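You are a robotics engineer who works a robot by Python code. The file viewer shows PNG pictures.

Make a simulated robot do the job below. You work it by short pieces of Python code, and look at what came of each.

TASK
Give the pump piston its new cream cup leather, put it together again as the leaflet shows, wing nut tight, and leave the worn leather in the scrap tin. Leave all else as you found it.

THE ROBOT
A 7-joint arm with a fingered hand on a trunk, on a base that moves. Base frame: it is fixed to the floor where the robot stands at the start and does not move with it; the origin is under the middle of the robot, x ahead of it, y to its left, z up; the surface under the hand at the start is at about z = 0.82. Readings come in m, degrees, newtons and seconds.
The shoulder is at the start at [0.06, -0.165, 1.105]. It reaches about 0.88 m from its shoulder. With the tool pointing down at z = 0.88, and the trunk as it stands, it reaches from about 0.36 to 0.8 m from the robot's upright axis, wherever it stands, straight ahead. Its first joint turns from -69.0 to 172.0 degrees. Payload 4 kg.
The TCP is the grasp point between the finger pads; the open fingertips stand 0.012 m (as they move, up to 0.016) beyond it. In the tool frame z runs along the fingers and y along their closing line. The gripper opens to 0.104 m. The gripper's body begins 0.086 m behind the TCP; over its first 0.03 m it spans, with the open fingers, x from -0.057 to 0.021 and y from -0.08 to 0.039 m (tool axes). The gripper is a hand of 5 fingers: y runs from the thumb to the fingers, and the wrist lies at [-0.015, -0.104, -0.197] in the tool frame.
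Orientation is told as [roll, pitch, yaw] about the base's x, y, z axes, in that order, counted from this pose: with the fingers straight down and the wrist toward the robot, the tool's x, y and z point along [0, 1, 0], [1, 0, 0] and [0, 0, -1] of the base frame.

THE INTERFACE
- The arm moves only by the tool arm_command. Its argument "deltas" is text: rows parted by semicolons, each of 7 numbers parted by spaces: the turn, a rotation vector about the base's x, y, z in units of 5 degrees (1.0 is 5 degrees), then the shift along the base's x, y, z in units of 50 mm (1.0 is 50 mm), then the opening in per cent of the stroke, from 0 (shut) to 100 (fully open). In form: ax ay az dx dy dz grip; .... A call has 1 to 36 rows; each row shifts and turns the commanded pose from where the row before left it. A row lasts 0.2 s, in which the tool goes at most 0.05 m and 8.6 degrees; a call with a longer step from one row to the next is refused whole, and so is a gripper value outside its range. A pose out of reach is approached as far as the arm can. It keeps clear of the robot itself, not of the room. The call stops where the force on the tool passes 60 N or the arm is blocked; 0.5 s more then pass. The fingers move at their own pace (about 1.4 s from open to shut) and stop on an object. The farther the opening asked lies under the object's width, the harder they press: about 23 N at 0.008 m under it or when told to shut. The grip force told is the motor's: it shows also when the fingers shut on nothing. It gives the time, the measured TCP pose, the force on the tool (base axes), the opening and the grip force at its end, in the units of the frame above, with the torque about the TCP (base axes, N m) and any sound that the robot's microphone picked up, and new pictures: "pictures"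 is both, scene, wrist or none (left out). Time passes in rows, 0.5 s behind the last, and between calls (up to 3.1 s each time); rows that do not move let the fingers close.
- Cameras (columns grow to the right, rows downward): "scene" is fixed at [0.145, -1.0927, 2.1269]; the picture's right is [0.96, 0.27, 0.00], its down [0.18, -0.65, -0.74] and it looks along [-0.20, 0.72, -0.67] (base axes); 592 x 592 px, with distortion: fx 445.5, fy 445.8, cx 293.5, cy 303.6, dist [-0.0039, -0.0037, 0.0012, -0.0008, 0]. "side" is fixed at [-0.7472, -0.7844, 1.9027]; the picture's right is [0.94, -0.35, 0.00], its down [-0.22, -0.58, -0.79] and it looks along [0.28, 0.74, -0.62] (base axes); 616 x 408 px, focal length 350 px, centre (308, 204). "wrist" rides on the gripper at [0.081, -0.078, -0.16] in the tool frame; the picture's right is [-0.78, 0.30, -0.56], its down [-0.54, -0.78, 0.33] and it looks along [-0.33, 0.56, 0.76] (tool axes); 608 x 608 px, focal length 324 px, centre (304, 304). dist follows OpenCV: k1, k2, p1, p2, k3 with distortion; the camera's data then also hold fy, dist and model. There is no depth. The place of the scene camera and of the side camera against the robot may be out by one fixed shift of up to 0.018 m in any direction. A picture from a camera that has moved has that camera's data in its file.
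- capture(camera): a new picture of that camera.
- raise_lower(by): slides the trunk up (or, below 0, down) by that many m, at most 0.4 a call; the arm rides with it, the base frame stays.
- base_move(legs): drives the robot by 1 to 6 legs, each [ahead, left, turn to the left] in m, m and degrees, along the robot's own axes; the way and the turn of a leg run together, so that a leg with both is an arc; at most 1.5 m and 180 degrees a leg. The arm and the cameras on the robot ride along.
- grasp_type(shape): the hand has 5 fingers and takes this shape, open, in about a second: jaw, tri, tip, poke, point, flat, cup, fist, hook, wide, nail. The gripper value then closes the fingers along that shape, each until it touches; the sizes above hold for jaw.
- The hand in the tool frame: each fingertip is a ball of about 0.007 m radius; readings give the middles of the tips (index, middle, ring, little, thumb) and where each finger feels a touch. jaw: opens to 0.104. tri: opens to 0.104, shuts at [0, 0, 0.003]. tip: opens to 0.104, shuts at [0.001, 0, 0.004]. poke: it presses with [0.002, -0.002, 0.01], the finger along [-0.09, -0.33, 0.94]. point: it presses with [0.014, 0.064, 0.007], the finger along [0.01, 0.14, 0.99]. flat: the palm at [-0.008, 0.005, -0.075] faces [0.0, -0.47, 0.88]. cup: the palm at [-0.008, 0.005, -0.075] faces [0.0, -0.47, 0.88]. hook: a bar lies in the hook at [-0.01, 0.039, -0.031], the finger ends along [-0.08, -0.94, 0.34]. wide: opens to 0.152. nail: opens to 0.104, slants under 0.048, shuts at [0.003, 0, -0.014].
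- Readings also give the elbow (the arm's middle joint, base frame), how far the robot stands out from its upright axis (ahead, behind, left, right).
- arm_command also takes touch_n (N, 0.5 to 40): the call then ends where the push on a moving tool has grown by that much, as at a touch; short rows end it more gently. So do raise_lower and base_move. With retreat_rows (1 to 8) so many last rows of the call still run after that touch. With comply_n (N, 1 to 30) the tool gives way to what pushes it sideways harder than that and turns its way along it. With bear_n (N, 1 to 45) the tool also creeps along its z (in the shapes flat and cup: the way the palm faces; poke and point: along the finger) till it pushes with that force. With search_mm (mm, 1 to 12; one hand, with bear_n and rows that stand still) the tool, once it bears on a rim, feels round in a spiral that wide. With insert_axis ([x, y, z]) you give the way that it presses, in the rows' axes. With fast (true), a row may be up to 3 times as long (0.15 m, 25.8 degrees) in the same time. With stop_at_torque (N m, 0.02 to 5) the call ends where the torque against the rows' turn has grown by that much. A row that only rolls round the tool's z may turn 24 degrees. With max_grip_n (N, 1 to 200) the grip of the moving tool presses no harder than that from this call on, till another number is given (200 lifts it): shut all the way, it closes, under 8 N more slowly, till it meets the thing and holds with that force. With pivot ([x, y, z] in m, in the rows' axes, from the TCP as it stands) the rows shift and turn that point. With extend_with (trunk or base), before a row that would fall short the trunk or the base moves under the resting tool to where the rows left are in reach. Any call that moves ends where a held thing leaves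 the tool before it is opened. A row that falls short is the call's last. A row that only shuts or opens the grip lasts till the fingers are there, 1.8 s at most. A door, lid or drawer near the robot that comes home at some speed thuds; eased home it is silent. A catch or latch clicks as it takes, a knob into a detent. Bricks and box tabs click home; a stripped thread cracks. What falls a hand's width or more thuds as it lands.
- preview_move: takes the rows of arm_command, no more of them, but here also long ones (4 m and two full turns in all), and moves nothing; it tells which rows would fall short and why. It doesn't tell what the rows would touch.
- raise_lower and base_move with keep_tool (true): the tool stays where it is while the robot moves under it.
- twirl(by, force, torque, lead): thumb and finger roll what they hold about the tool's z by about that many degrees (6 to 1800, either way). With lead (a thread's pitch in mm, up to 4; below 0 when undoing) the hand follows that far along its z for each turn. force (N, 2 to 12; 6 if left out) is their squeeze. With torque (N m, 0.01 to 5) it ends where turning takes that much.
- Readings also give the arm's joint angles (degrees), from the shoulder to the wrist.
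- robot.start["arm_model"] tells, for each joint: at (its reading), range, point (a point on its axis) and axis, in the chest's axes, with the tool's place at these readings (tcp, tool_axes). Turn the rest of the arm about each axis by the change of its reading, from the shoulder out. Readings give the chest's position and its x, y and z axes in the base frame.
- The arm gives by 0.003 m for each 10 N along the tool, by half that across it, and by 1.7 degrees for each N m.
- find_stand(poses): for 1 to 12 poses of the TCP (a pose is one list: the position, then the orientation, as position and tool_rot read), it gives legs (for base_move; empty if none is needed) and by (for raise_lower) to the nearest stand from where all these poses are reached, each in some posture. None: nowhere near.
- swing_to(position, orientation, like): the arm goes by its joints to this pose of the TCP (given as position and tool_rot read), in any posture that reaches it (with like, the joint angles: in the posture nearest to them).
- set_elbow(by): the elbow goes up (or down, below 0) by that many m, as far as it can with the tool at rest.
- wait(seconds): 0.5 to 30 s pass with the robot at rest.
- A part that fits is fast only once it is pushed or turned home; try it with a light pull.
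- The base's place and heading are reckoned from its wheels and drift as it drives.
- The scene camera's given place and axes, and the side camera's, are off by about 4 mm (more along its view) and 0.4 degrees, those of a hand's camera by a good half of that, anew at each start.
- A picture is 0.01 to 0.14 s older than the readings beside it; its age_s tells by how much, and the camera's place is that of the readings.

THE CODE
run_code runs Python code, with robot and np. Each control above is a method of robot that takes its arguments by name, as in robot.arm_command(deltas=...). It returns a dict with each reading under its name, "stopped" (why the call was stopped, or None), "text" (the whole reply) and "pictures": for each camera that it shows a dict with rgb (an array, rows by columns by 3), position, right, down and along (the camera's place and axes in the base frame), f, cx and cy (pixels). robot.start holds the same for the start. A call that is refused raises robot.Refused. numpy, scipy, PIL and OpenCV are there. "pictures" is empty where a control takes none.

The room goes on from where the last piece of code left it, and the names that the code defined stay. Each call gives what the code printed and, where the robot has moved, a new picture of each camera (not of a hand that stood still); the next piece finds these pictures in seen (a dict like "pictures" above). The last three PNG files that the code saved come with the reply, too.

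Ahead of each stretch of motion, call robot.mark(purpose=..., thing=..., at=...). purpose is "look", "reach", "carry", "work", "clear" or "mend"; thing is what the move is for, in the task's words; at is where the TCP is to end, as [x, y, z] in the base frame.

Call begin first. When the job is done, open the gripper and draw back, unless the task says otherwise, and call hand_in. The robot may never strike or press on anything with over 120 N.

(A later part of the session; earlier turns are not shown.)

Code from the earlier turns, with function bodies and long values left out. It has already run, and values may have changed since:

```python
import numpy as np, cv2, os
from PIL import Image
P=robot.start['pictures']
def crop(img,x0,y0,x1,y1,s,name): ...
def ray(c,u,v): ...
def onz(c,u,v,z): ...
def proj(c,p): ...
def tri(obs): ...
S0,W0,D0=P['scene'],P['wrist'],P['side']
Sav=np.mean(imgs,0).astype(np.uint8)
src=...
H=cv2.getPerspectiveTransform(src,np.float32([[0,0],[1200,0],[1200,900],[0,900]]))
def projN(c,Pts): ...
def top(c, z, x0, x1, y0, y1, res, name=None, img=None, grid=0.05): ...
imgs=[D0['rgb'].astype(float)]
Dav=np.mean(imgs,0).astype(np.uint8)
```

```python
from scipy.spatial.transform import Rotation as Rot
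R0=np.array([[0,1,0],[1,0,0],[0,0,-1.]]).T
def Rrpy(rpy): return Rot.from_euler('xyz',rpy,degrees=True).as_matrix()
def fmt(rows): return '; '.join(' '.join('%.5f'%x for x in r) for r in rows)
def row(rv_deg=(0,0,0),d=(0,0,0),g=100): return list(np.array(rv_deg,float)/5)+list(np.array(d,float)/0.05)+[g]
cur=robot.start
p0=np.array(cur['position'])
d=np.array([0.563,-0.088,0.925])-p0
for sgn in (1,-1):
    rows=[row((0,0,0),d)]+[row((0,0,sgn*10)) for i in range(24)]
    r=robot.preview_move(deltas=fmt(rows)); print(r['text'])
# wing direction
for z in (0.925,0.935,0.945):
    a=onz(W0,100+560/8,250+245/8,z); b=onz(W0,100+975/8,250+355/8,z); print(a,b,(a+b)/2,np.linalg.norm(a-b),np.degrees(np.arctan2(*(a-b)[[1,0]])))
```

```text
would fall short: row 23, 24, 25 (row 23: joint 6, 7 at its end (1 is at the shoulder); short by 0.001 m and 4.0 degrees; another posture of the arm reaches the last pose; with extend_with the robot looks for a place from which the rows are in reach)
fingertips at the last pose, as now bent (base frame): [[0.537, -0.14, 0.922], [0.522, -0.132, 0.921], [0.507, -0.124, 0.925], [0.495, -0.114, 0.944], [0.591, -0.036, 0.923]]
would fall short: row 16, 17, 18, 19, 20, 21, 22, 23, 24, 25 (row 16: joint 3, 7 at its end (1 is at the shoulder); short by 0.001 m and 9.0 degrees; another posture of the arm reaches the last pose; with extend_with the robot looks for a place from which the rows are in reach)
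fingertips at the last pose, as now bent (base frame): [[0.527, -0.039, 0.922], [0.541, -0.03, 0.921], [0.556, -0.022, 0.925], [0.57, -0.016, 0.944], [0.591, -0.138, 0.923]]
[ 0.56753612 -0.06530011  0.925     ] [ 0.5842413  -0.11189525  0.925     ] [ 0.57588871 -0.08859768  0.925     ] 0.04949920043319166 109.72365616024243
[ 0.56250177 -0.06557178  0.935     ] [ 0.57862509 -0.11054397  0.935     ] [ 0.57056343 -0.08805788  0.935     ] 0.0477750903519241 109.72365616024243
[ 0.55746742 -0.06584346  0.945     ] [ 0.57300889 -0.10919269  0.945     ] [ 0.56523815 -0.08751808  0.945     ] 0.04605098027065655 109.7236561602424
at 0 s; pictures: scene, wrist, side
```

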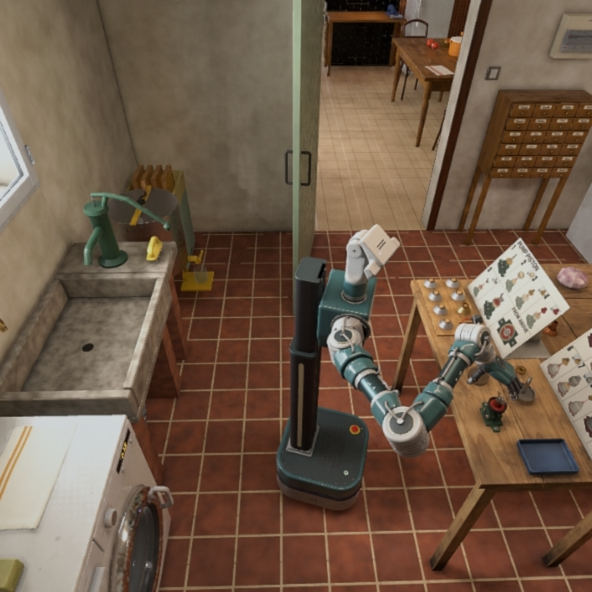

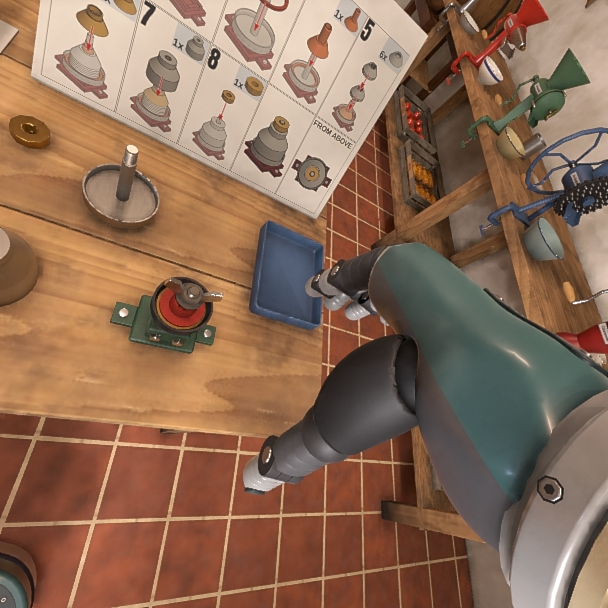

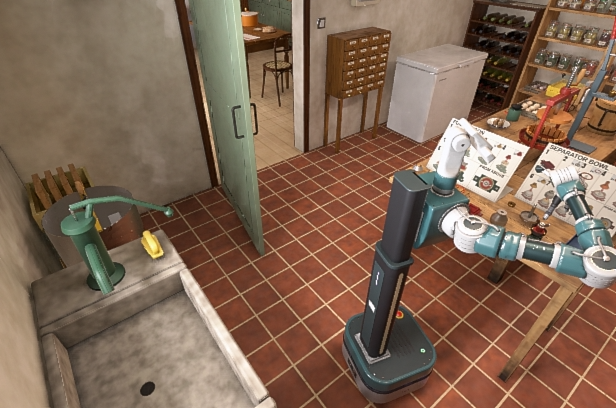

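```python
log=[]
def show(r,keys=('position','tool_rot','contact_force','wrist_torque','grip_width','grip_force','stopped')):
    print({k:r.get(k) for k in keys})
def upd(r):
    global cur
    cur=r; log.append(r); return r
def plan(wps,start=None,vmax=0.035,wmax=8.0):
    # wps: list of (pos, rpy or Rot, grip, [min rows]); straight segments
    p=np.array(cur['position']) if start is None else np.array(start[0])
    R=Rot.from_euler('xyz',cur['tool_rot'] if start is None else start[1],degrees=True)
    rows=[]
    for w in wps:
        q=np.array(w[0],float); Q=w[1] if isinstance(w[1],Rot) else Rot.from_euler('xyz',w[1],degrees=True)
        rv=(Q*R.inv()).as_rotvec(degrees=True)
        n=max(1,int(np.ceil(np.linalg.norm(q-p)/vmax)),int(np.ceil(np.linalg.norm(rv)/wmax)),w[3] if len(w)>3 else 1)
        rows+=[row(rv/n,(q-p)/n,w[2]) for i in range(n)]
        p=q;R=Q
    return rows
def go(wps,vmax=0.035,wmax=8.0,**kw):
    r=upd(robot.arm_command(deltas=fmt(plan(wps,vmax=vmax,wmax=wmax)),**kw)); return r
robot.mark(purpose='reach',thing='wing nut',at=[0.565,-0.088,0.935])
r=upd(robot.grasp_type(shape='tip')); print(r['text'])
r=go([([0.565,-0.088,0.985],[0,0,20],45,5)],pictures='both'); print(r['text'])
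W1=r['pictures']['wrist']
```

```text
time: 0.9
position: [0.499, -0.1516, 1.0524]
tool_rot: [0.2, 0.1, -0.1]
contact_force: [0.4, -0.2, 0.4]
wrist_torque: [0.0, -0.01, 0.02]
grip_width: 0.103
grip_force: 0.1
shape: tip
fingertips: [[0.001, 0.0581, 0.0027], [-0.009, -0.0041, -0.042], [-0.0247, -0.0074, -0.0503], [-0.0364, -0.0097, -0.0561], [-0.0001, -0.0589, 0.0022]]
joint angles: [103.3, 56.7, -77.5, 120.3, 75.1, -90.0, 62.4]
elbow: [0.2587, -0.4377, 1.1583]
trunk travel left (down, up): [-0.6, 0.31]
robot x, y, heading: [0.003, -0.0001, -0.2]
stands out: [0.566, 0.24, 0.24, 0.511]
chest position: [0.0029, -0.0035, 1.1054]
chest axes: [[1.0, 0.0, -0.0022], [0.0, 1.0, 0.0029], [0.0022, -0.0029, 1.0]]
time: 2.5
position: [0.566, -0.088, 0.9834]
tool_rot: [-0.2, 0.0, 19.9]
contact_force: [0.1, 0.4, -0.1]
wrist_torque: [0.0, -0.04, 0.0]
grip_width: 0.0449
grip_force: 0.0
shape: tip
fingertips: [[0.0004, 0.0295, 0.004], [-0.0094, -0.0034, -0.0476], [-0.0247, -0.0067, -0.0561], [-0.0357, -0.0075, -0.0614], [-0.0003, -0.0301, 0.0033]]
joint angles: [93.1, 47.4, -80.4, 108.7, 70.7, -73.1, 43.5]
elbow: [0.3041, -0.4042, 1.1208]
joints allow a turn about the tool's z of: [160.0, -180.0]
trunk travel left (down, up): [-0.6, 0.31]
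robot x, y, heading: [0.003, -0.0001, -0.2]
stands out: [0.615, 0.24, 0.24, 0.475]
chest position: [0.0032, -0.0032, 1.1054]
chest axes: [[1.0, 0.0, -0.0025], [0.0, 1.0, 0.0027], [0.0025, -0.0027, 1.0]]
at 3 s; pictures: scene, wrist, side
```

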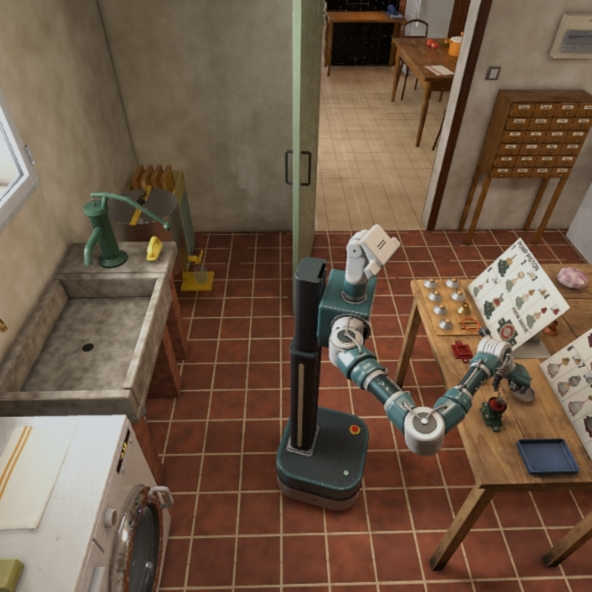

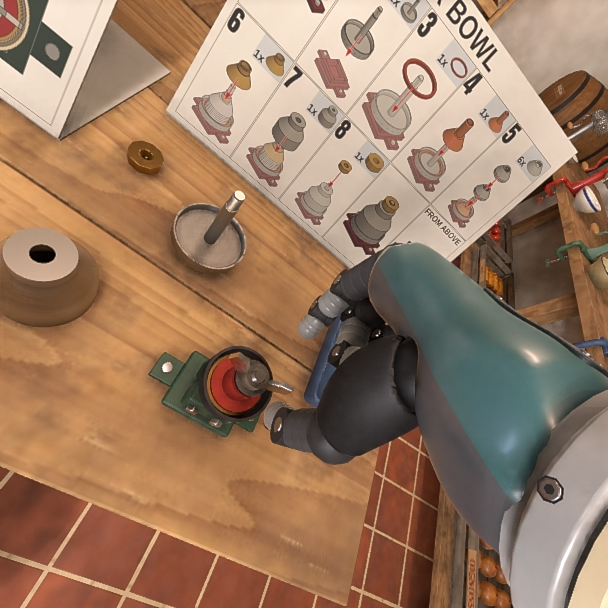

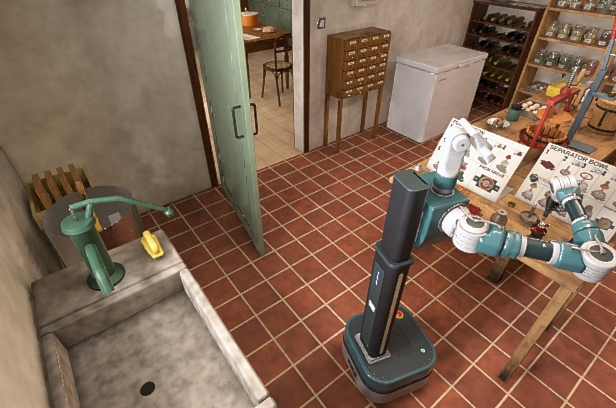

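```python
W1=seen['wrist']; S1=seen['scene']; D1=seen['side']
print({a:b for a,b in W1.items() if a!='rgb'})
def avg(cam,n=6):
    rs=[robot.capture(camera=cam)['pictures'][cam] for i in range(n)]
    c=dict(rs[-1]); c['rgb']=np.mean([x['rgb'].astype(float) for x in rs],0).round().astype(np.uint8); return c
W1=avg('wrist'); S1=avg('scene')
crop(W1['rgb'],140,320,310,450,8,'a.png')
crop(S1['rgb'],400,260,592,490,6,'b.png')
```

```text
{'position': array([ 0.464 , -0.0391,  1.142 ]), 'right': array([ 0.5432, -0.6262,  0.5593]), 'down': array([-0.5468, -0.7693, -0.3304]), 'along': array([ 0.6371, -0.1265, -0.7603]), 'f': 324.1, 'cx': 304.0, 'cy': 304.0, 'age_s': 0.039}
at 3 s; pictures: a.png, b.png
```

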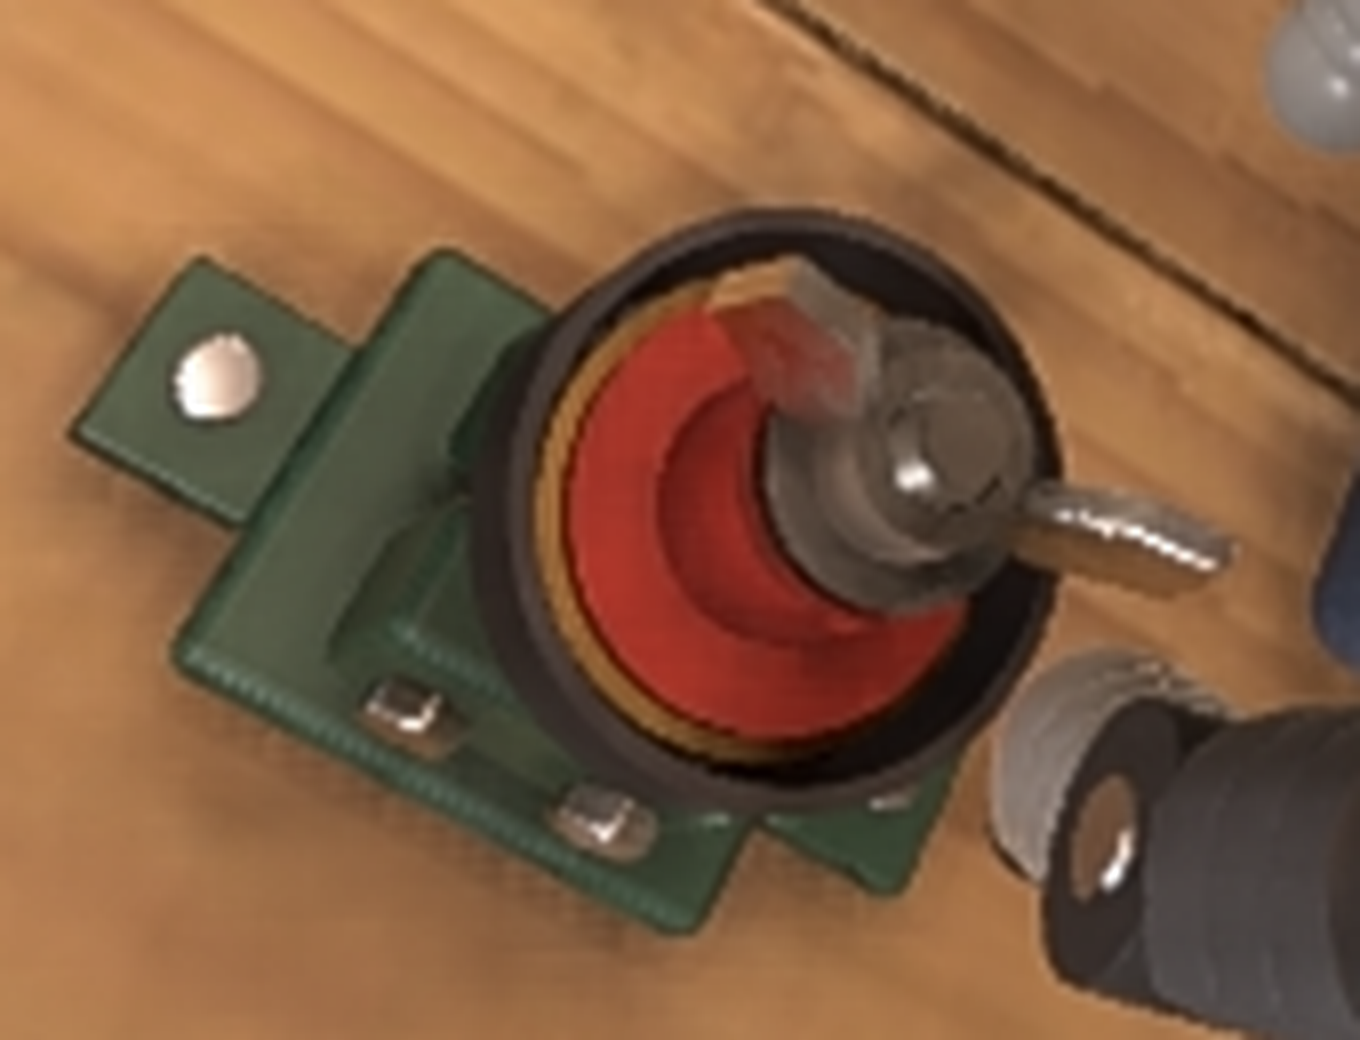

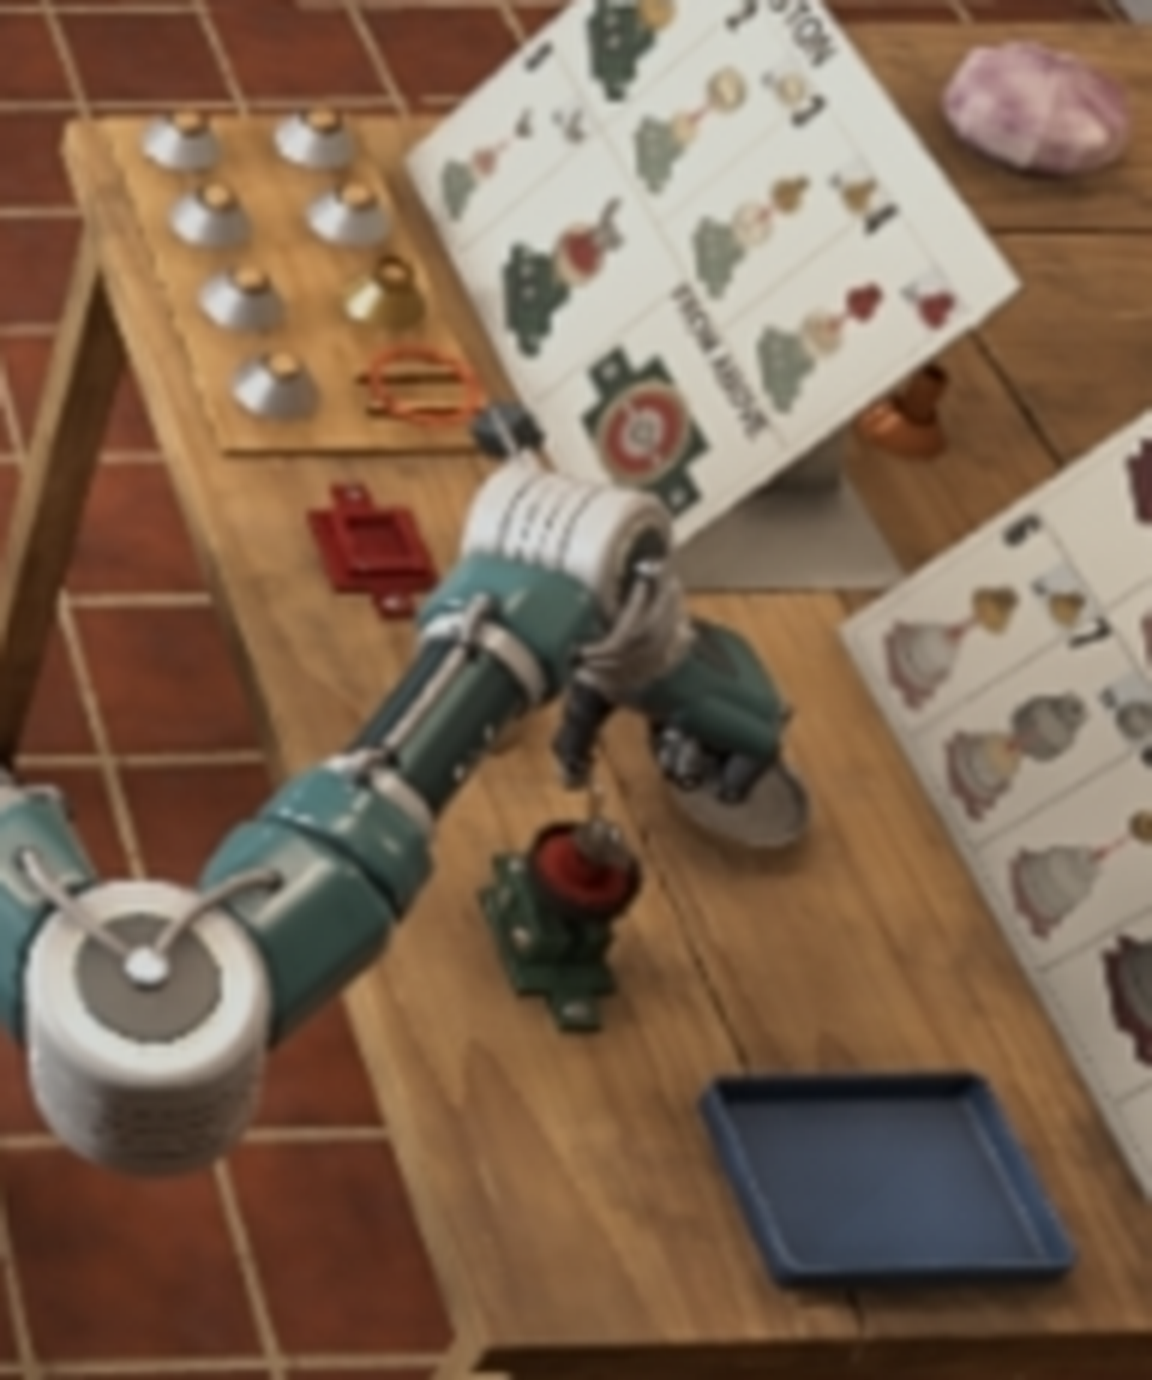

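```python
def px(x0,y0,s): return lambda u,v:(x0+(u+0.5)/s-0.5,y0+(v+0.5)/s-0.5)
f0=px(100,250,8); f1=px(140,320,8)
for name,a,b in [('ear corner',(135,415),(200,257)),('ear corner2',(82,575),(68,432)),('bolt',(188,500),(218,378)),('rodtop',(757,325),(965,440)),('wing L top',(570,222),(797,257)),('wingR',(982,350),(1238,550)),('plate',(720,825),(685,935))]:
    print(name,tri([(W0,*f0(*a)),(W1,*f1(*b))]))
from scipy.optimize import least_squares
def fitc(obs,x0):
    def res(x):
        o=[]
        for c,pts in obs:
            for u,v in pts:
                p=onz(c,u,v,x[2]); o.append(np.hypot(p[0]-x[0],p[1]-x[1])-x[3])
        return np.array(o)*1000
    s=least_squares(res,x0); return s.x.round(4),np.round(np.sqrt(np.mean(s.fun**2)),2)
red0=[f0(*p) for p in [(478,420),(500,510),(560,572),(680,610),(770,585),(830,520),(843,450),(500,350)]]
red1=[f1(*p) for p in [(568,500),(590,610),(670,700),(790,738),(900,700),(965,615),(600,385),(690,305)]]
print('red disc',fitc([(W0,red0),(W1,red1)],[0.565,-0.088,0.9,0.024]))
hub0=[f0(*p) for p in [(553,425),(580,495),(670,540),(740,520),(575,370)]]
hub1=[f1(*p) for p in [(657,500),(690,590),(790,645),(860,635),(690,415)]]
print('red hub',fitc([(W0,hub0),(W1,hub1)],[0.565,-0.088,0.9,0.014]))
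fl0=[f0(*p) for p in [(608,370),(640,440),(720,475),(790,462)]]
fl1=[f1(*p) for p in [(763,470),(800,565),(890,612),(970,590)]]
print('flange',fitc([(W0,fl0),(W1,fl1)],[0.565,-0.088,0.92,0.014]))
le0=[f0(*p) for p in [(650,214),(780,250),(860,335),(903,450),(480,285),(430,365)]]
le1=[f1(*p) for p in [(800,207),(930,250),(1020,345),(1062,470),(1050,600),(650,245),(560,320)]]
print('leather rim',fitc([(W0,le0),(W1,le1)],[0.565,-0.088,0.9,0.03]))
```

```text
ear corner (array([ 0.56033867, -0.03034492,  0.82945198]), [array([-0.2,  0.1]), array([0.2, 0. ])])
ear corner2 (array([ 0.53914413, -0.0366538 ,  0.82401602]), [array([-0.6,  0.2]), array([ 0.7, -0. ])])
bolt (array([ 0.55187623, -0.04237013,  0.83367438]), [array([-0.4,  0.2]), array([ 0.5, -0. ])])
rodtop (array([ 0.56617529, -0.08701684,  0.93497411]), [array([-0.5,  0.6]), array([ 0.9, -0.5])])
wing L top (array([ 0.56374498, -0.06455892,  0.93791584]), [array([-0.3,  0.3]), array([ 0.5, -0.3])])
wingR (array([ 0.57255361, -0.1087307 ,  0.94709835]), [array([-0.2,  0.4]), array([ 0.5, -0.3])])
plate (array([ 0.54819335, -0.12551494,  0.83282212]), [array([ 0.2, -0.1]), array([-0.2,  0.2])])
red disc (array([ 0.5671, -0.0875,  0.8942,  0.0224]), np.float64(0.49))
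red hub (array([ 0.5655, -0.087 ,  0.8992,  0.0137]), np.float64(0.53))
flange (array([ 0.5655, -0.0872,  0.9216,  0.0129]), np.float64(0.43))
leather rim (array([ 0.5692, -0.0878,  0.8935,  0.0296]), np.float64(0.5))
at 3 s; pictures: none, as the robot has not moved
```

```python
def toolR(r): return Rrpy(r['tool_rot'])@R0
def tips(r): return np.array(r['position'])+np.array(r['fingertips'])@toolR(r).T
def view(c,box,s,name,circles=(),pts=(),balls=()):
    x0,y0,x1,y1=box
    im=np.ascontiguousarray(np.array(Image.fromarray(c['rgb'][y0:y1,x0:x1]).resize((int((x1-x0)*s),int((y1-y0)*s)),Image.LANCZOS)))
    T=lambda uv:(int(round((uv[0]-x0+0.5)*s-0.5)),int(round((uv[1]-y0+0.5)*s-0.5)))
    for (x,y,z,rad) in circles:
        for a in np.arange(0,360,6): cv2.circle(im,T(proj(c,[x+rad*np.cos(np.radians(a)),y+rad*np.sin(np.radians(a)),z])),1,(0,255,255),-1)
    for p in pts: cv2.drawMarker(im,T(proj(c,p)),(0,255,0),0,12,1)
    for p,rad in balls:
        dep=(np.array(p)-c['position'])@c['along']; cv2.circle(im,T(proj(c,p)),int(rad/dep*c['f']*s),(255,255,0),1)
    Image.fromarray(im).save(name)
t=tips(cur)
view(W1,(190,290,350,450),7,'a.png',circles=[(0.566,-0.087,0.9216,0.013),(0.566,-0.087,0.932,0.009),(0.566,-0.087,0.935,0.004),(0.566,-0.087,0.897,0.0225),(0.566,-0.087,0.898,0.029)],balls=[(t[0],0.007),(t[4],0.007)])
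```

```text
at 3 s; pictures: a.png
```

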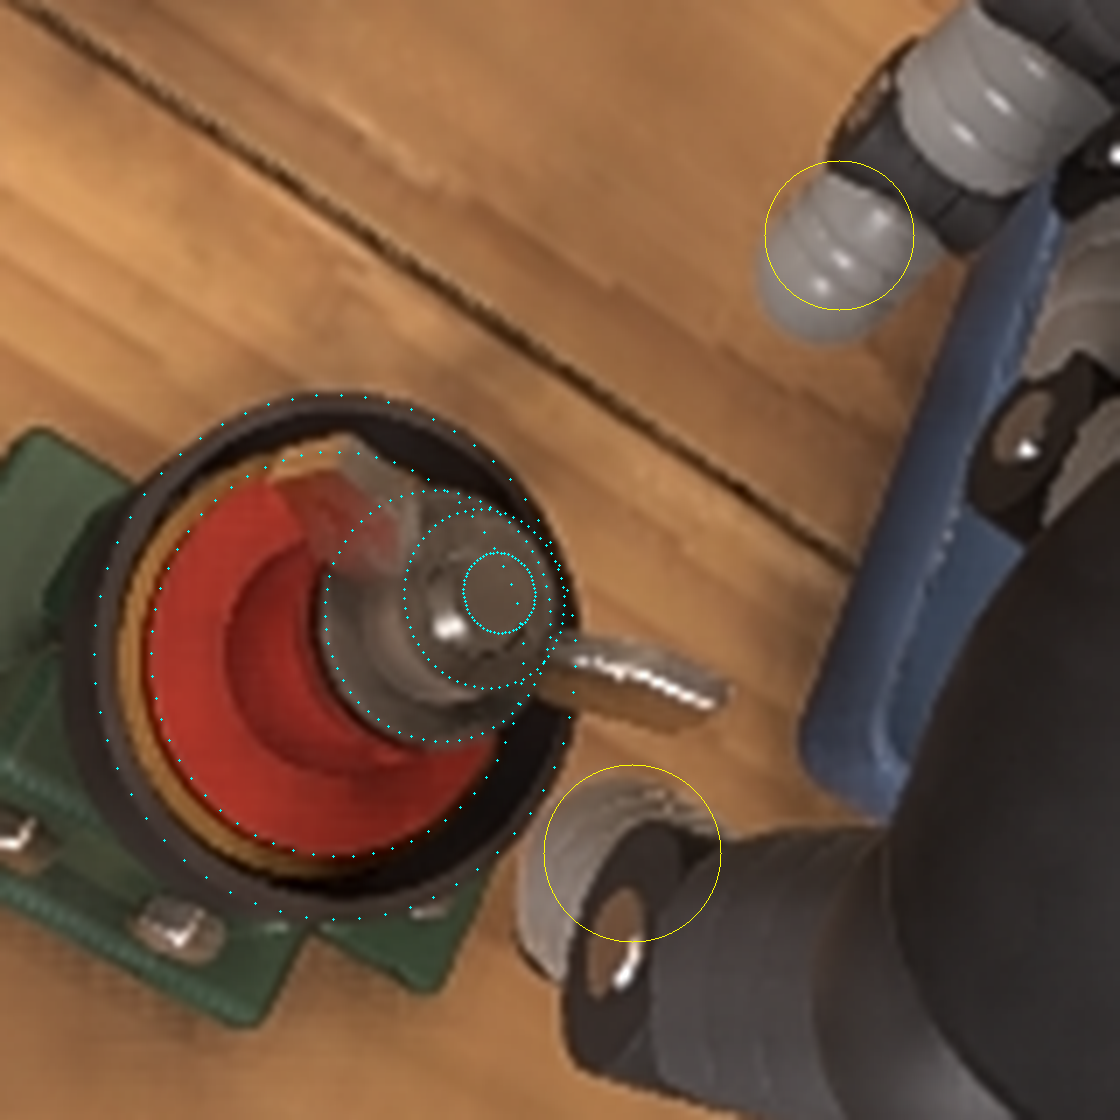

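```python
r=go([([0.566,-0.087,0.950],[0,0,18],36,2),([0.566,-0.087,0.934],[0,0,18],34,2)],pictures='wrist'); print(r['text'])
W2=avg('wrist',4)
t=tips(cur)
view(W2,(220,290,380,450),7,'a.png',circles=[(0.566,-0.087,0.9216,0.013),(0.566,-0.087,0.932,0.009),(0.566,-0.087,0.935,0.004),(0.566,-0.087,0.897,0.0225),(0.566,-0.087,0.898,0.029)],balls=[(t[0],0.007),(t[4],0.007)])
```

```text
time: 4.5
position: [0.5652, -0.0867, 0.935]
tool_rot: [0.0, 0.1, 18.3]
contact_force: [0.3, -0.2, 0.4]
wrist_torque: [0.0, 0.01, -0.02]
grip_width: 0.0354
grip_force: 0.0
shape: tip
fingertips: [[0.0003, 0.024, 0.0042], [-0.0094, -0.0034, -0.0476], [-0.0241, -0.0065, -0.0544], [-0.0357, -0.0075, -0.0614], [-0.0002, -0.0253, 0.0032]]
joint angles: [90.1, 47.8, -84.4, 110.2, 65.2, -69.4, 47.9]
elbow: [0.3035, -0.4032, 1.1012]
joints allow a turn about the tool's z of: [160.0, -190.0]
trunk travel left (down, up): [-0.6, 0.31]
robot x, y, heading: [0.003, -0.0001, -0.2]
stands out: [0.612, 0.24, 0.24, 0.474]
chest position: [0.0037, -0.0032, 1.1012]
chest axes: [[1.0, 0.0, -0.0027], [0.0, 1.0, 0.0026], [0.0027, -0.0026, 1.0]]
at 4 s; pictures: scene, wrist, side, a.png
```

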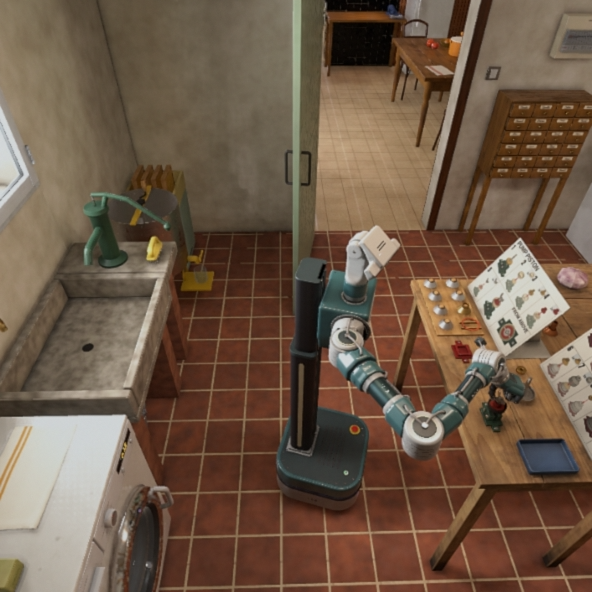

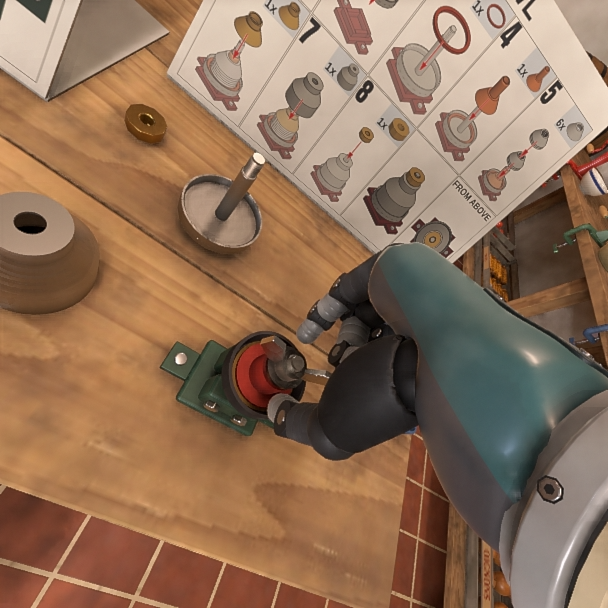

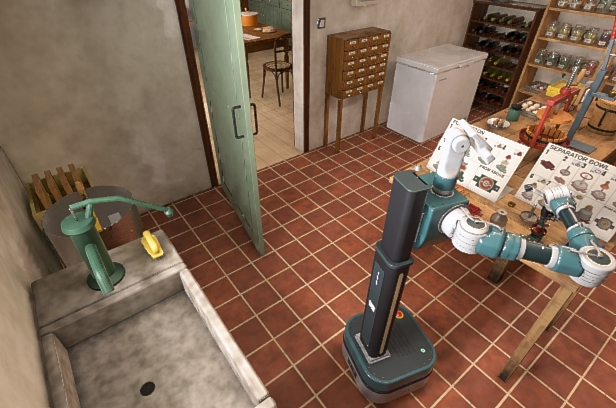

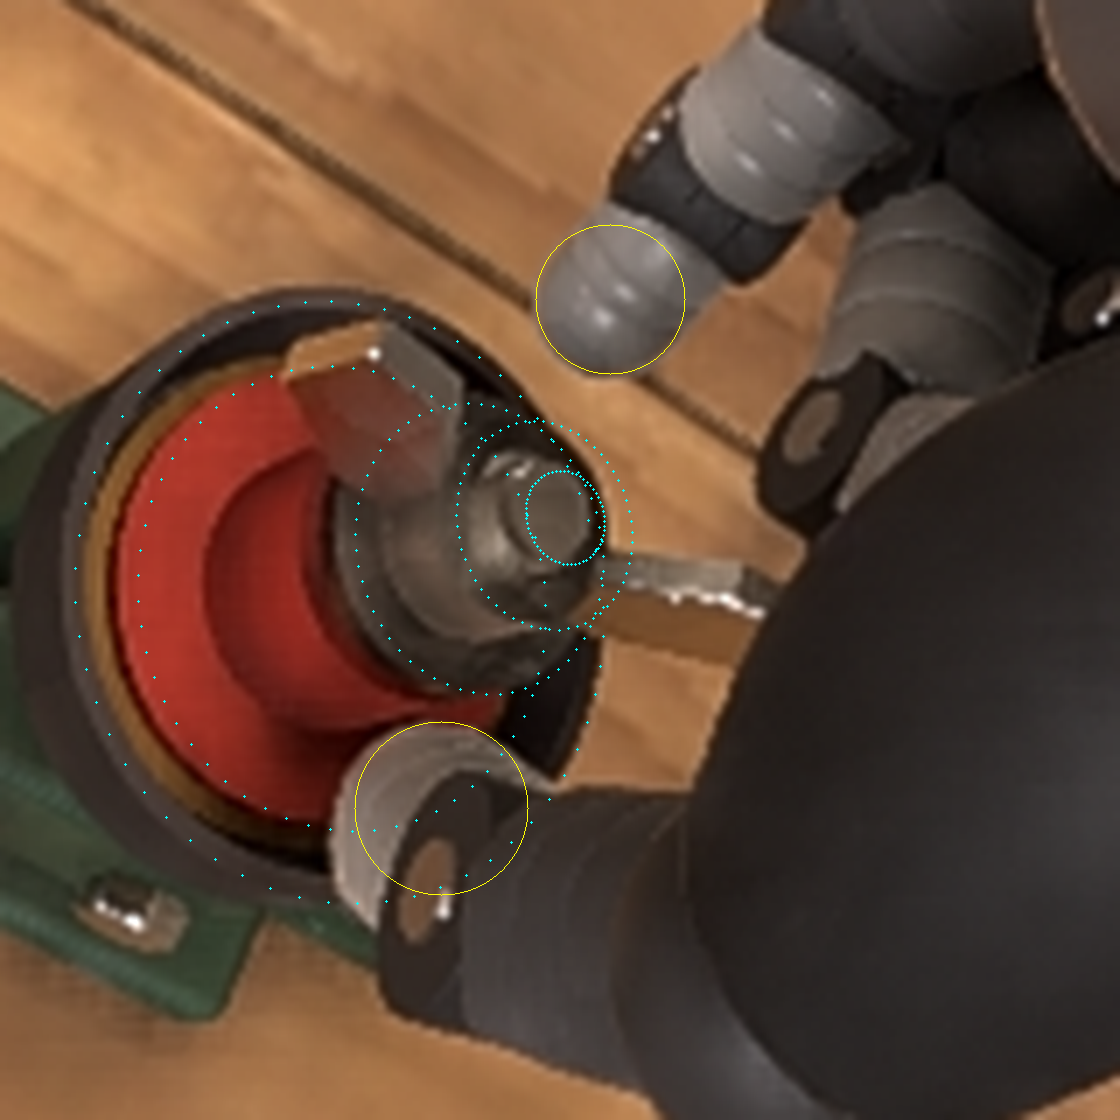

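```python
f2=px(220,290,7)
red2=[f2(*p) for p in [(117,580),(135,690),(200,775),(300,820),(150,460),(220,395),(280,372)]]
hub2=[f2(*p) for p in [(203,580),(230,680),(300,728),(235,490),(300,452)]]
fl2=[f2(*p) for p in [(333,540),(355,625),(410,682),(480,703),(540,690)]]
le2=[f2(*p) for p in [(340,285),(440,310),(520,380),(600,680),(580,750),(220,312),(130,385)]]
print('red disc',fitc([(W0,red0),(W1,red1),(W2,red2)],[0.565,-0.088,0.9,0.024]))
print('red hub',fitc([(W0,hub0),(W1,hub1),(W2,hub2)],[0.565,-0.088,0.9,0.014]))
print('flange',fitc([(W0,fl0),(W1,fl1),(W2,fl2)],[0.565,-0.088,0.92,0.014]))
print('leather rim',fitc([(W0,le0),(W1,le1),(W2,le2)],[0.565,-0.088,0.9,0.03]))
print(tri([(W0,*f0(757,325)),(W1,*f1(965,440)),(W2,*f2(555,515))]))
print(tri([(W0,*f0(570,222)),(W1,*f1(797,257)),(W2,*f2(385,320))]))
crop(W2['rgb'],150,320,330,450,8,'a.png')
```

```text
red disc (array([ 0.5693, -0.088 ,  0.8883,  0.0229]), np.float64(0.7))
red hub (array([ 0.5689, -0.0879,  0.8903,  0.0143]), np.float64(0.89))
flange (array([ 0.5676, -0.0877,  0.9171,  0.0136]), np.float64(0.67))
leather rim (array([ 0.5687, -0.0875,  0.8948,  0.0296]), np.float64(0.57))
(array([ 0.56754173, -0.08735565,  0.93199379]), [array([-0.4,  0.8]), array([ 0.5, -0.8]), array([ 0.5, -0.1])])
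(array([ 0.56546129, -0.0644632 ,  0.93474666]), [array([-0.2,  0.3]), array([ 0.2, -0.9]), array([0.3, 0.9])])
at 4 s; pictures: a.png
```

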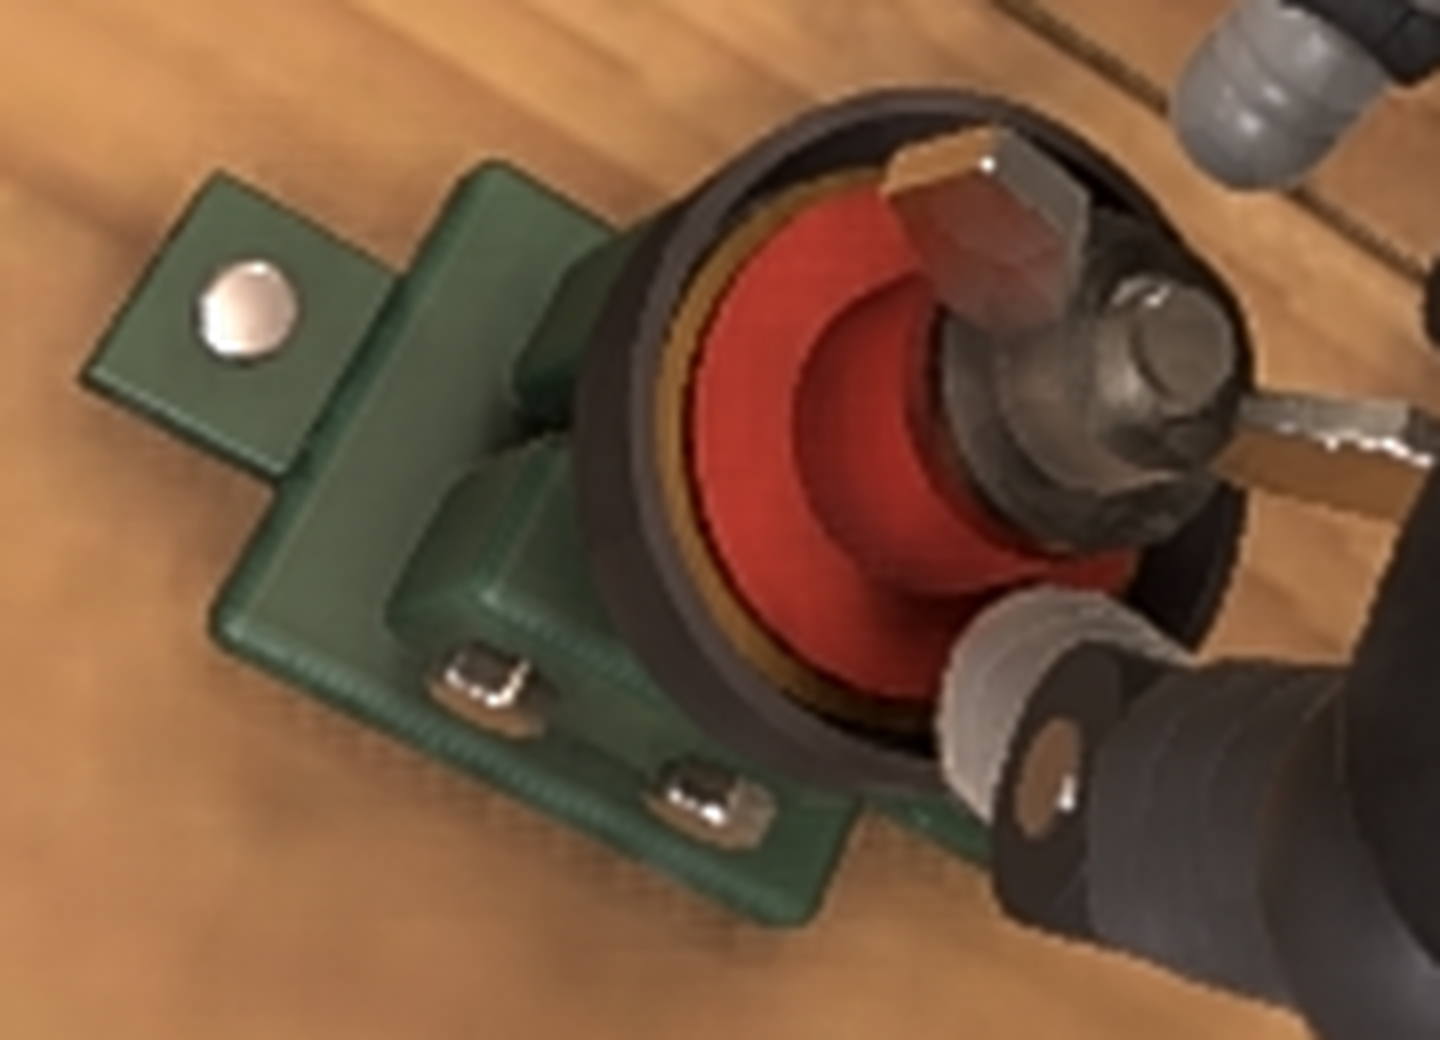

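```python
rows=[row((0,0,0),(0.0015,-0.0004,-0.0045),30),row(g=0)]
r=upd(robot.arm_command(deltas=fmt(rows),pictures='wrist')); print(r['text'])
W3=avg('wrist',4)
t=tips(cur)
view(W3,(220,290,380,450),7,'a.png',circles=[(0.5676,-0.0877,0.917,0.0136),(0.5676,-0.0875,0.932,0.004)],balls=[(t[0],0.007),(t[4],0.007)])
```

```text
time: 6.5
position: [0.5661, -0.0798, 0.9359]
tool_rot: [0.2, -0.1, 18.6]
contact_force: [-1.4, 8.5, 4.9]
wrist_torque: [0.08, 0.02, 0.01]
grip_width: 0.0109
grip_force: 23.2
shape: tip
fingertips: [[0.0027, 0.0063, 0.0013], [-0.0088, -0.0033, -0.0524], [-0.0251, -0.0062, -0.0607], [-0.0361, -0.0074, -0.0661], [-0.0005, -0.006, -0.0005]]
touch: [[-0.0016, 0.007, 0.0086], -, -, -, [-0.0039, -0.0064, 0.008]]
joint angles: [89.9, 47.5, -84.3, 110.1, 65.2, -69.0, 48.0]
elbow: [0.3041, -0.4014, 1.106]
joints allow a turn about the tool's z of: [160.0, -190.0]
trunk travel left (down, up): [-0.596, 0.314]
robot x, y, heading: [0.0029, 0.0002, -0.1]
stands out: [0.612, 0.24, 0.24, 0.47]
chest position: [0.0028, -0.0, 1.102]
chest axes: [[1.0, 0.0017, -0.0014], [-0.0017, 1.0, 0.0003], [0.0014, -0.0003, 1.0]]
at 6 s; pictures: scene, wrist, side, a.png
```

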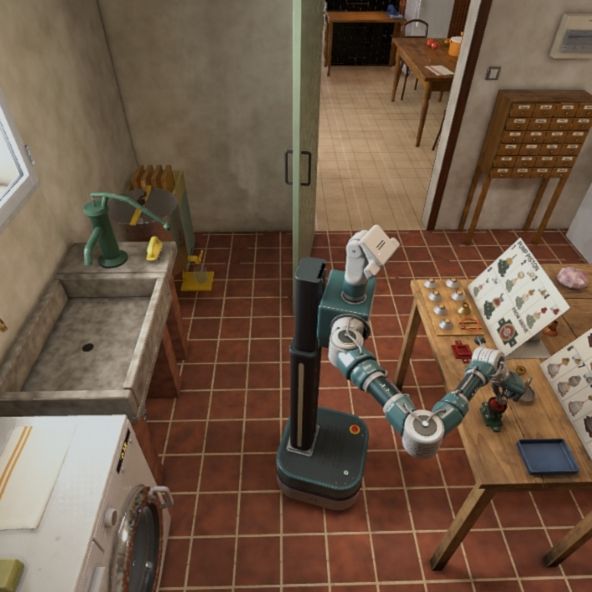

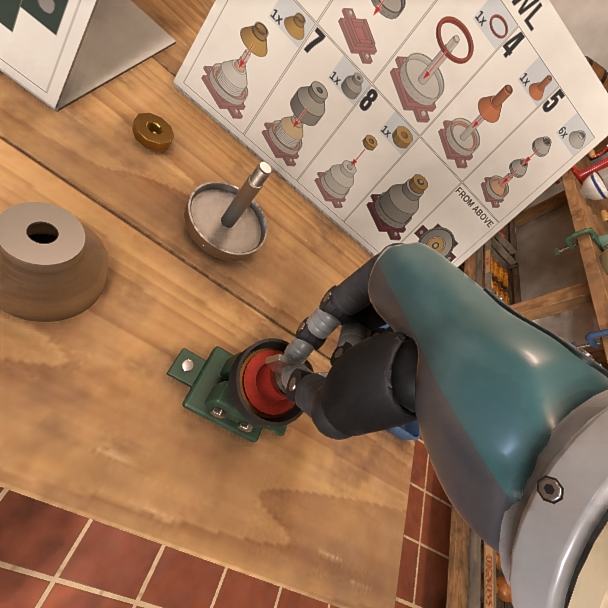

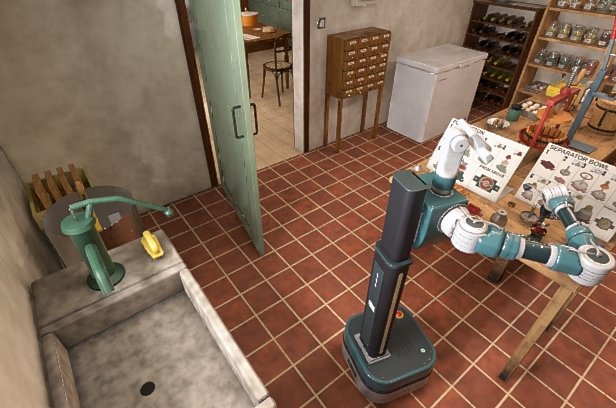

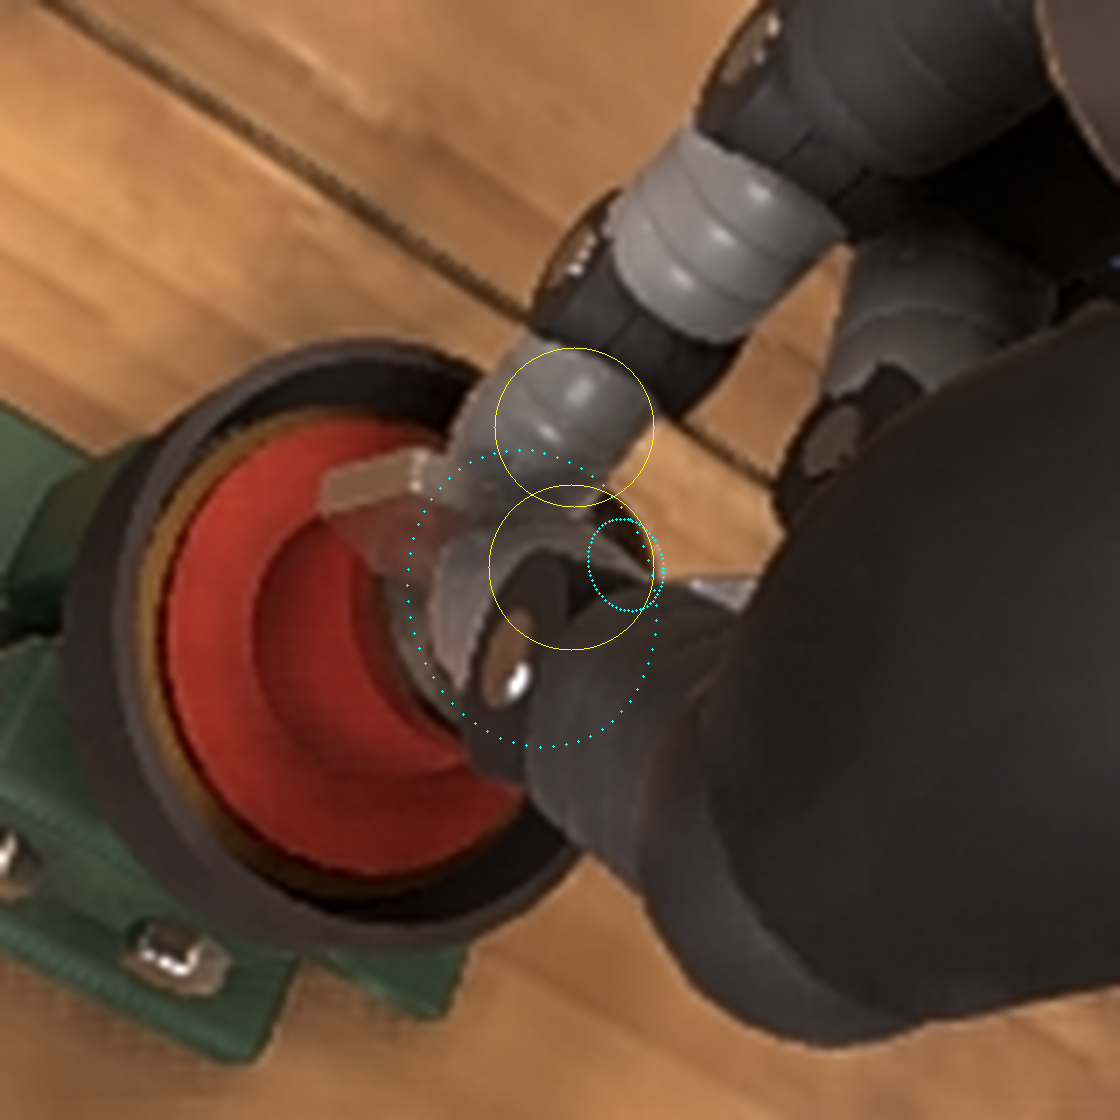

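```python
robot.mark(purpose='mend',thing='wing nut',at=[0.567,-0.0874,0.931])
r=upd(robot.arm_command(deltas=fmt([row(g=23)]),pictures='wrist')); print(r['text'])
W4=avg('wrist',4)
t=tips(cur)
view(W4,(220,290,380,450),7,'a.png',circles=[(0.5676,-0.0877,0.917,0.0136),(0.5676,-0.0875,0.932,0.004)],balls=[(t[0],0.007),(t[4],0.007)])
```

```text
time: 8.4
position: [0.5631, -0.0783, 0.9368]
tool_rot: [0.6, 0.0, 18.8]
contact_force: [1.2, -0.5, -0.4]
mean force: [0.34, 0.37, -0.48]
wrist_torque: [0.0, -0.03, -0.02]
grip_width: 0.0245
grip_force: 0.0
shape: tip
fingertips: [[0.0, 0.0185, 0.0036], [-0.0092, -0.0044, -0.0475], [-0.0252, -0.0069, -0.0555], [-0.0372, -0.0086, -0.0636], [-0.0002, -0.0196, 0.0024]]
joint angles: [89.9, 47.2, -83.9, 110.1, 65.5, -69.1, 48.1]
elbow: [0.3075, -0.4003, 1.1054]
joints allow a turn about the tool's z of: [160.0, -190.0]
trunk travel left (down, up): [-0.596, 0.314]
robot x, y, heading: [0.0029, 0.0002, -0.1]
stands out: [0.612, 0.24, 0.24, 0.472]
chest position: [0.0025, -0.0028, 1.1018]
chest axes: [[1.0, 0.0018, -0.0027], [-0.0018, 1.0, 0.0025], [0.0027, -0.0025, 1.0]]
at 8 s; pictures: scene, wrist, side, a.png
```

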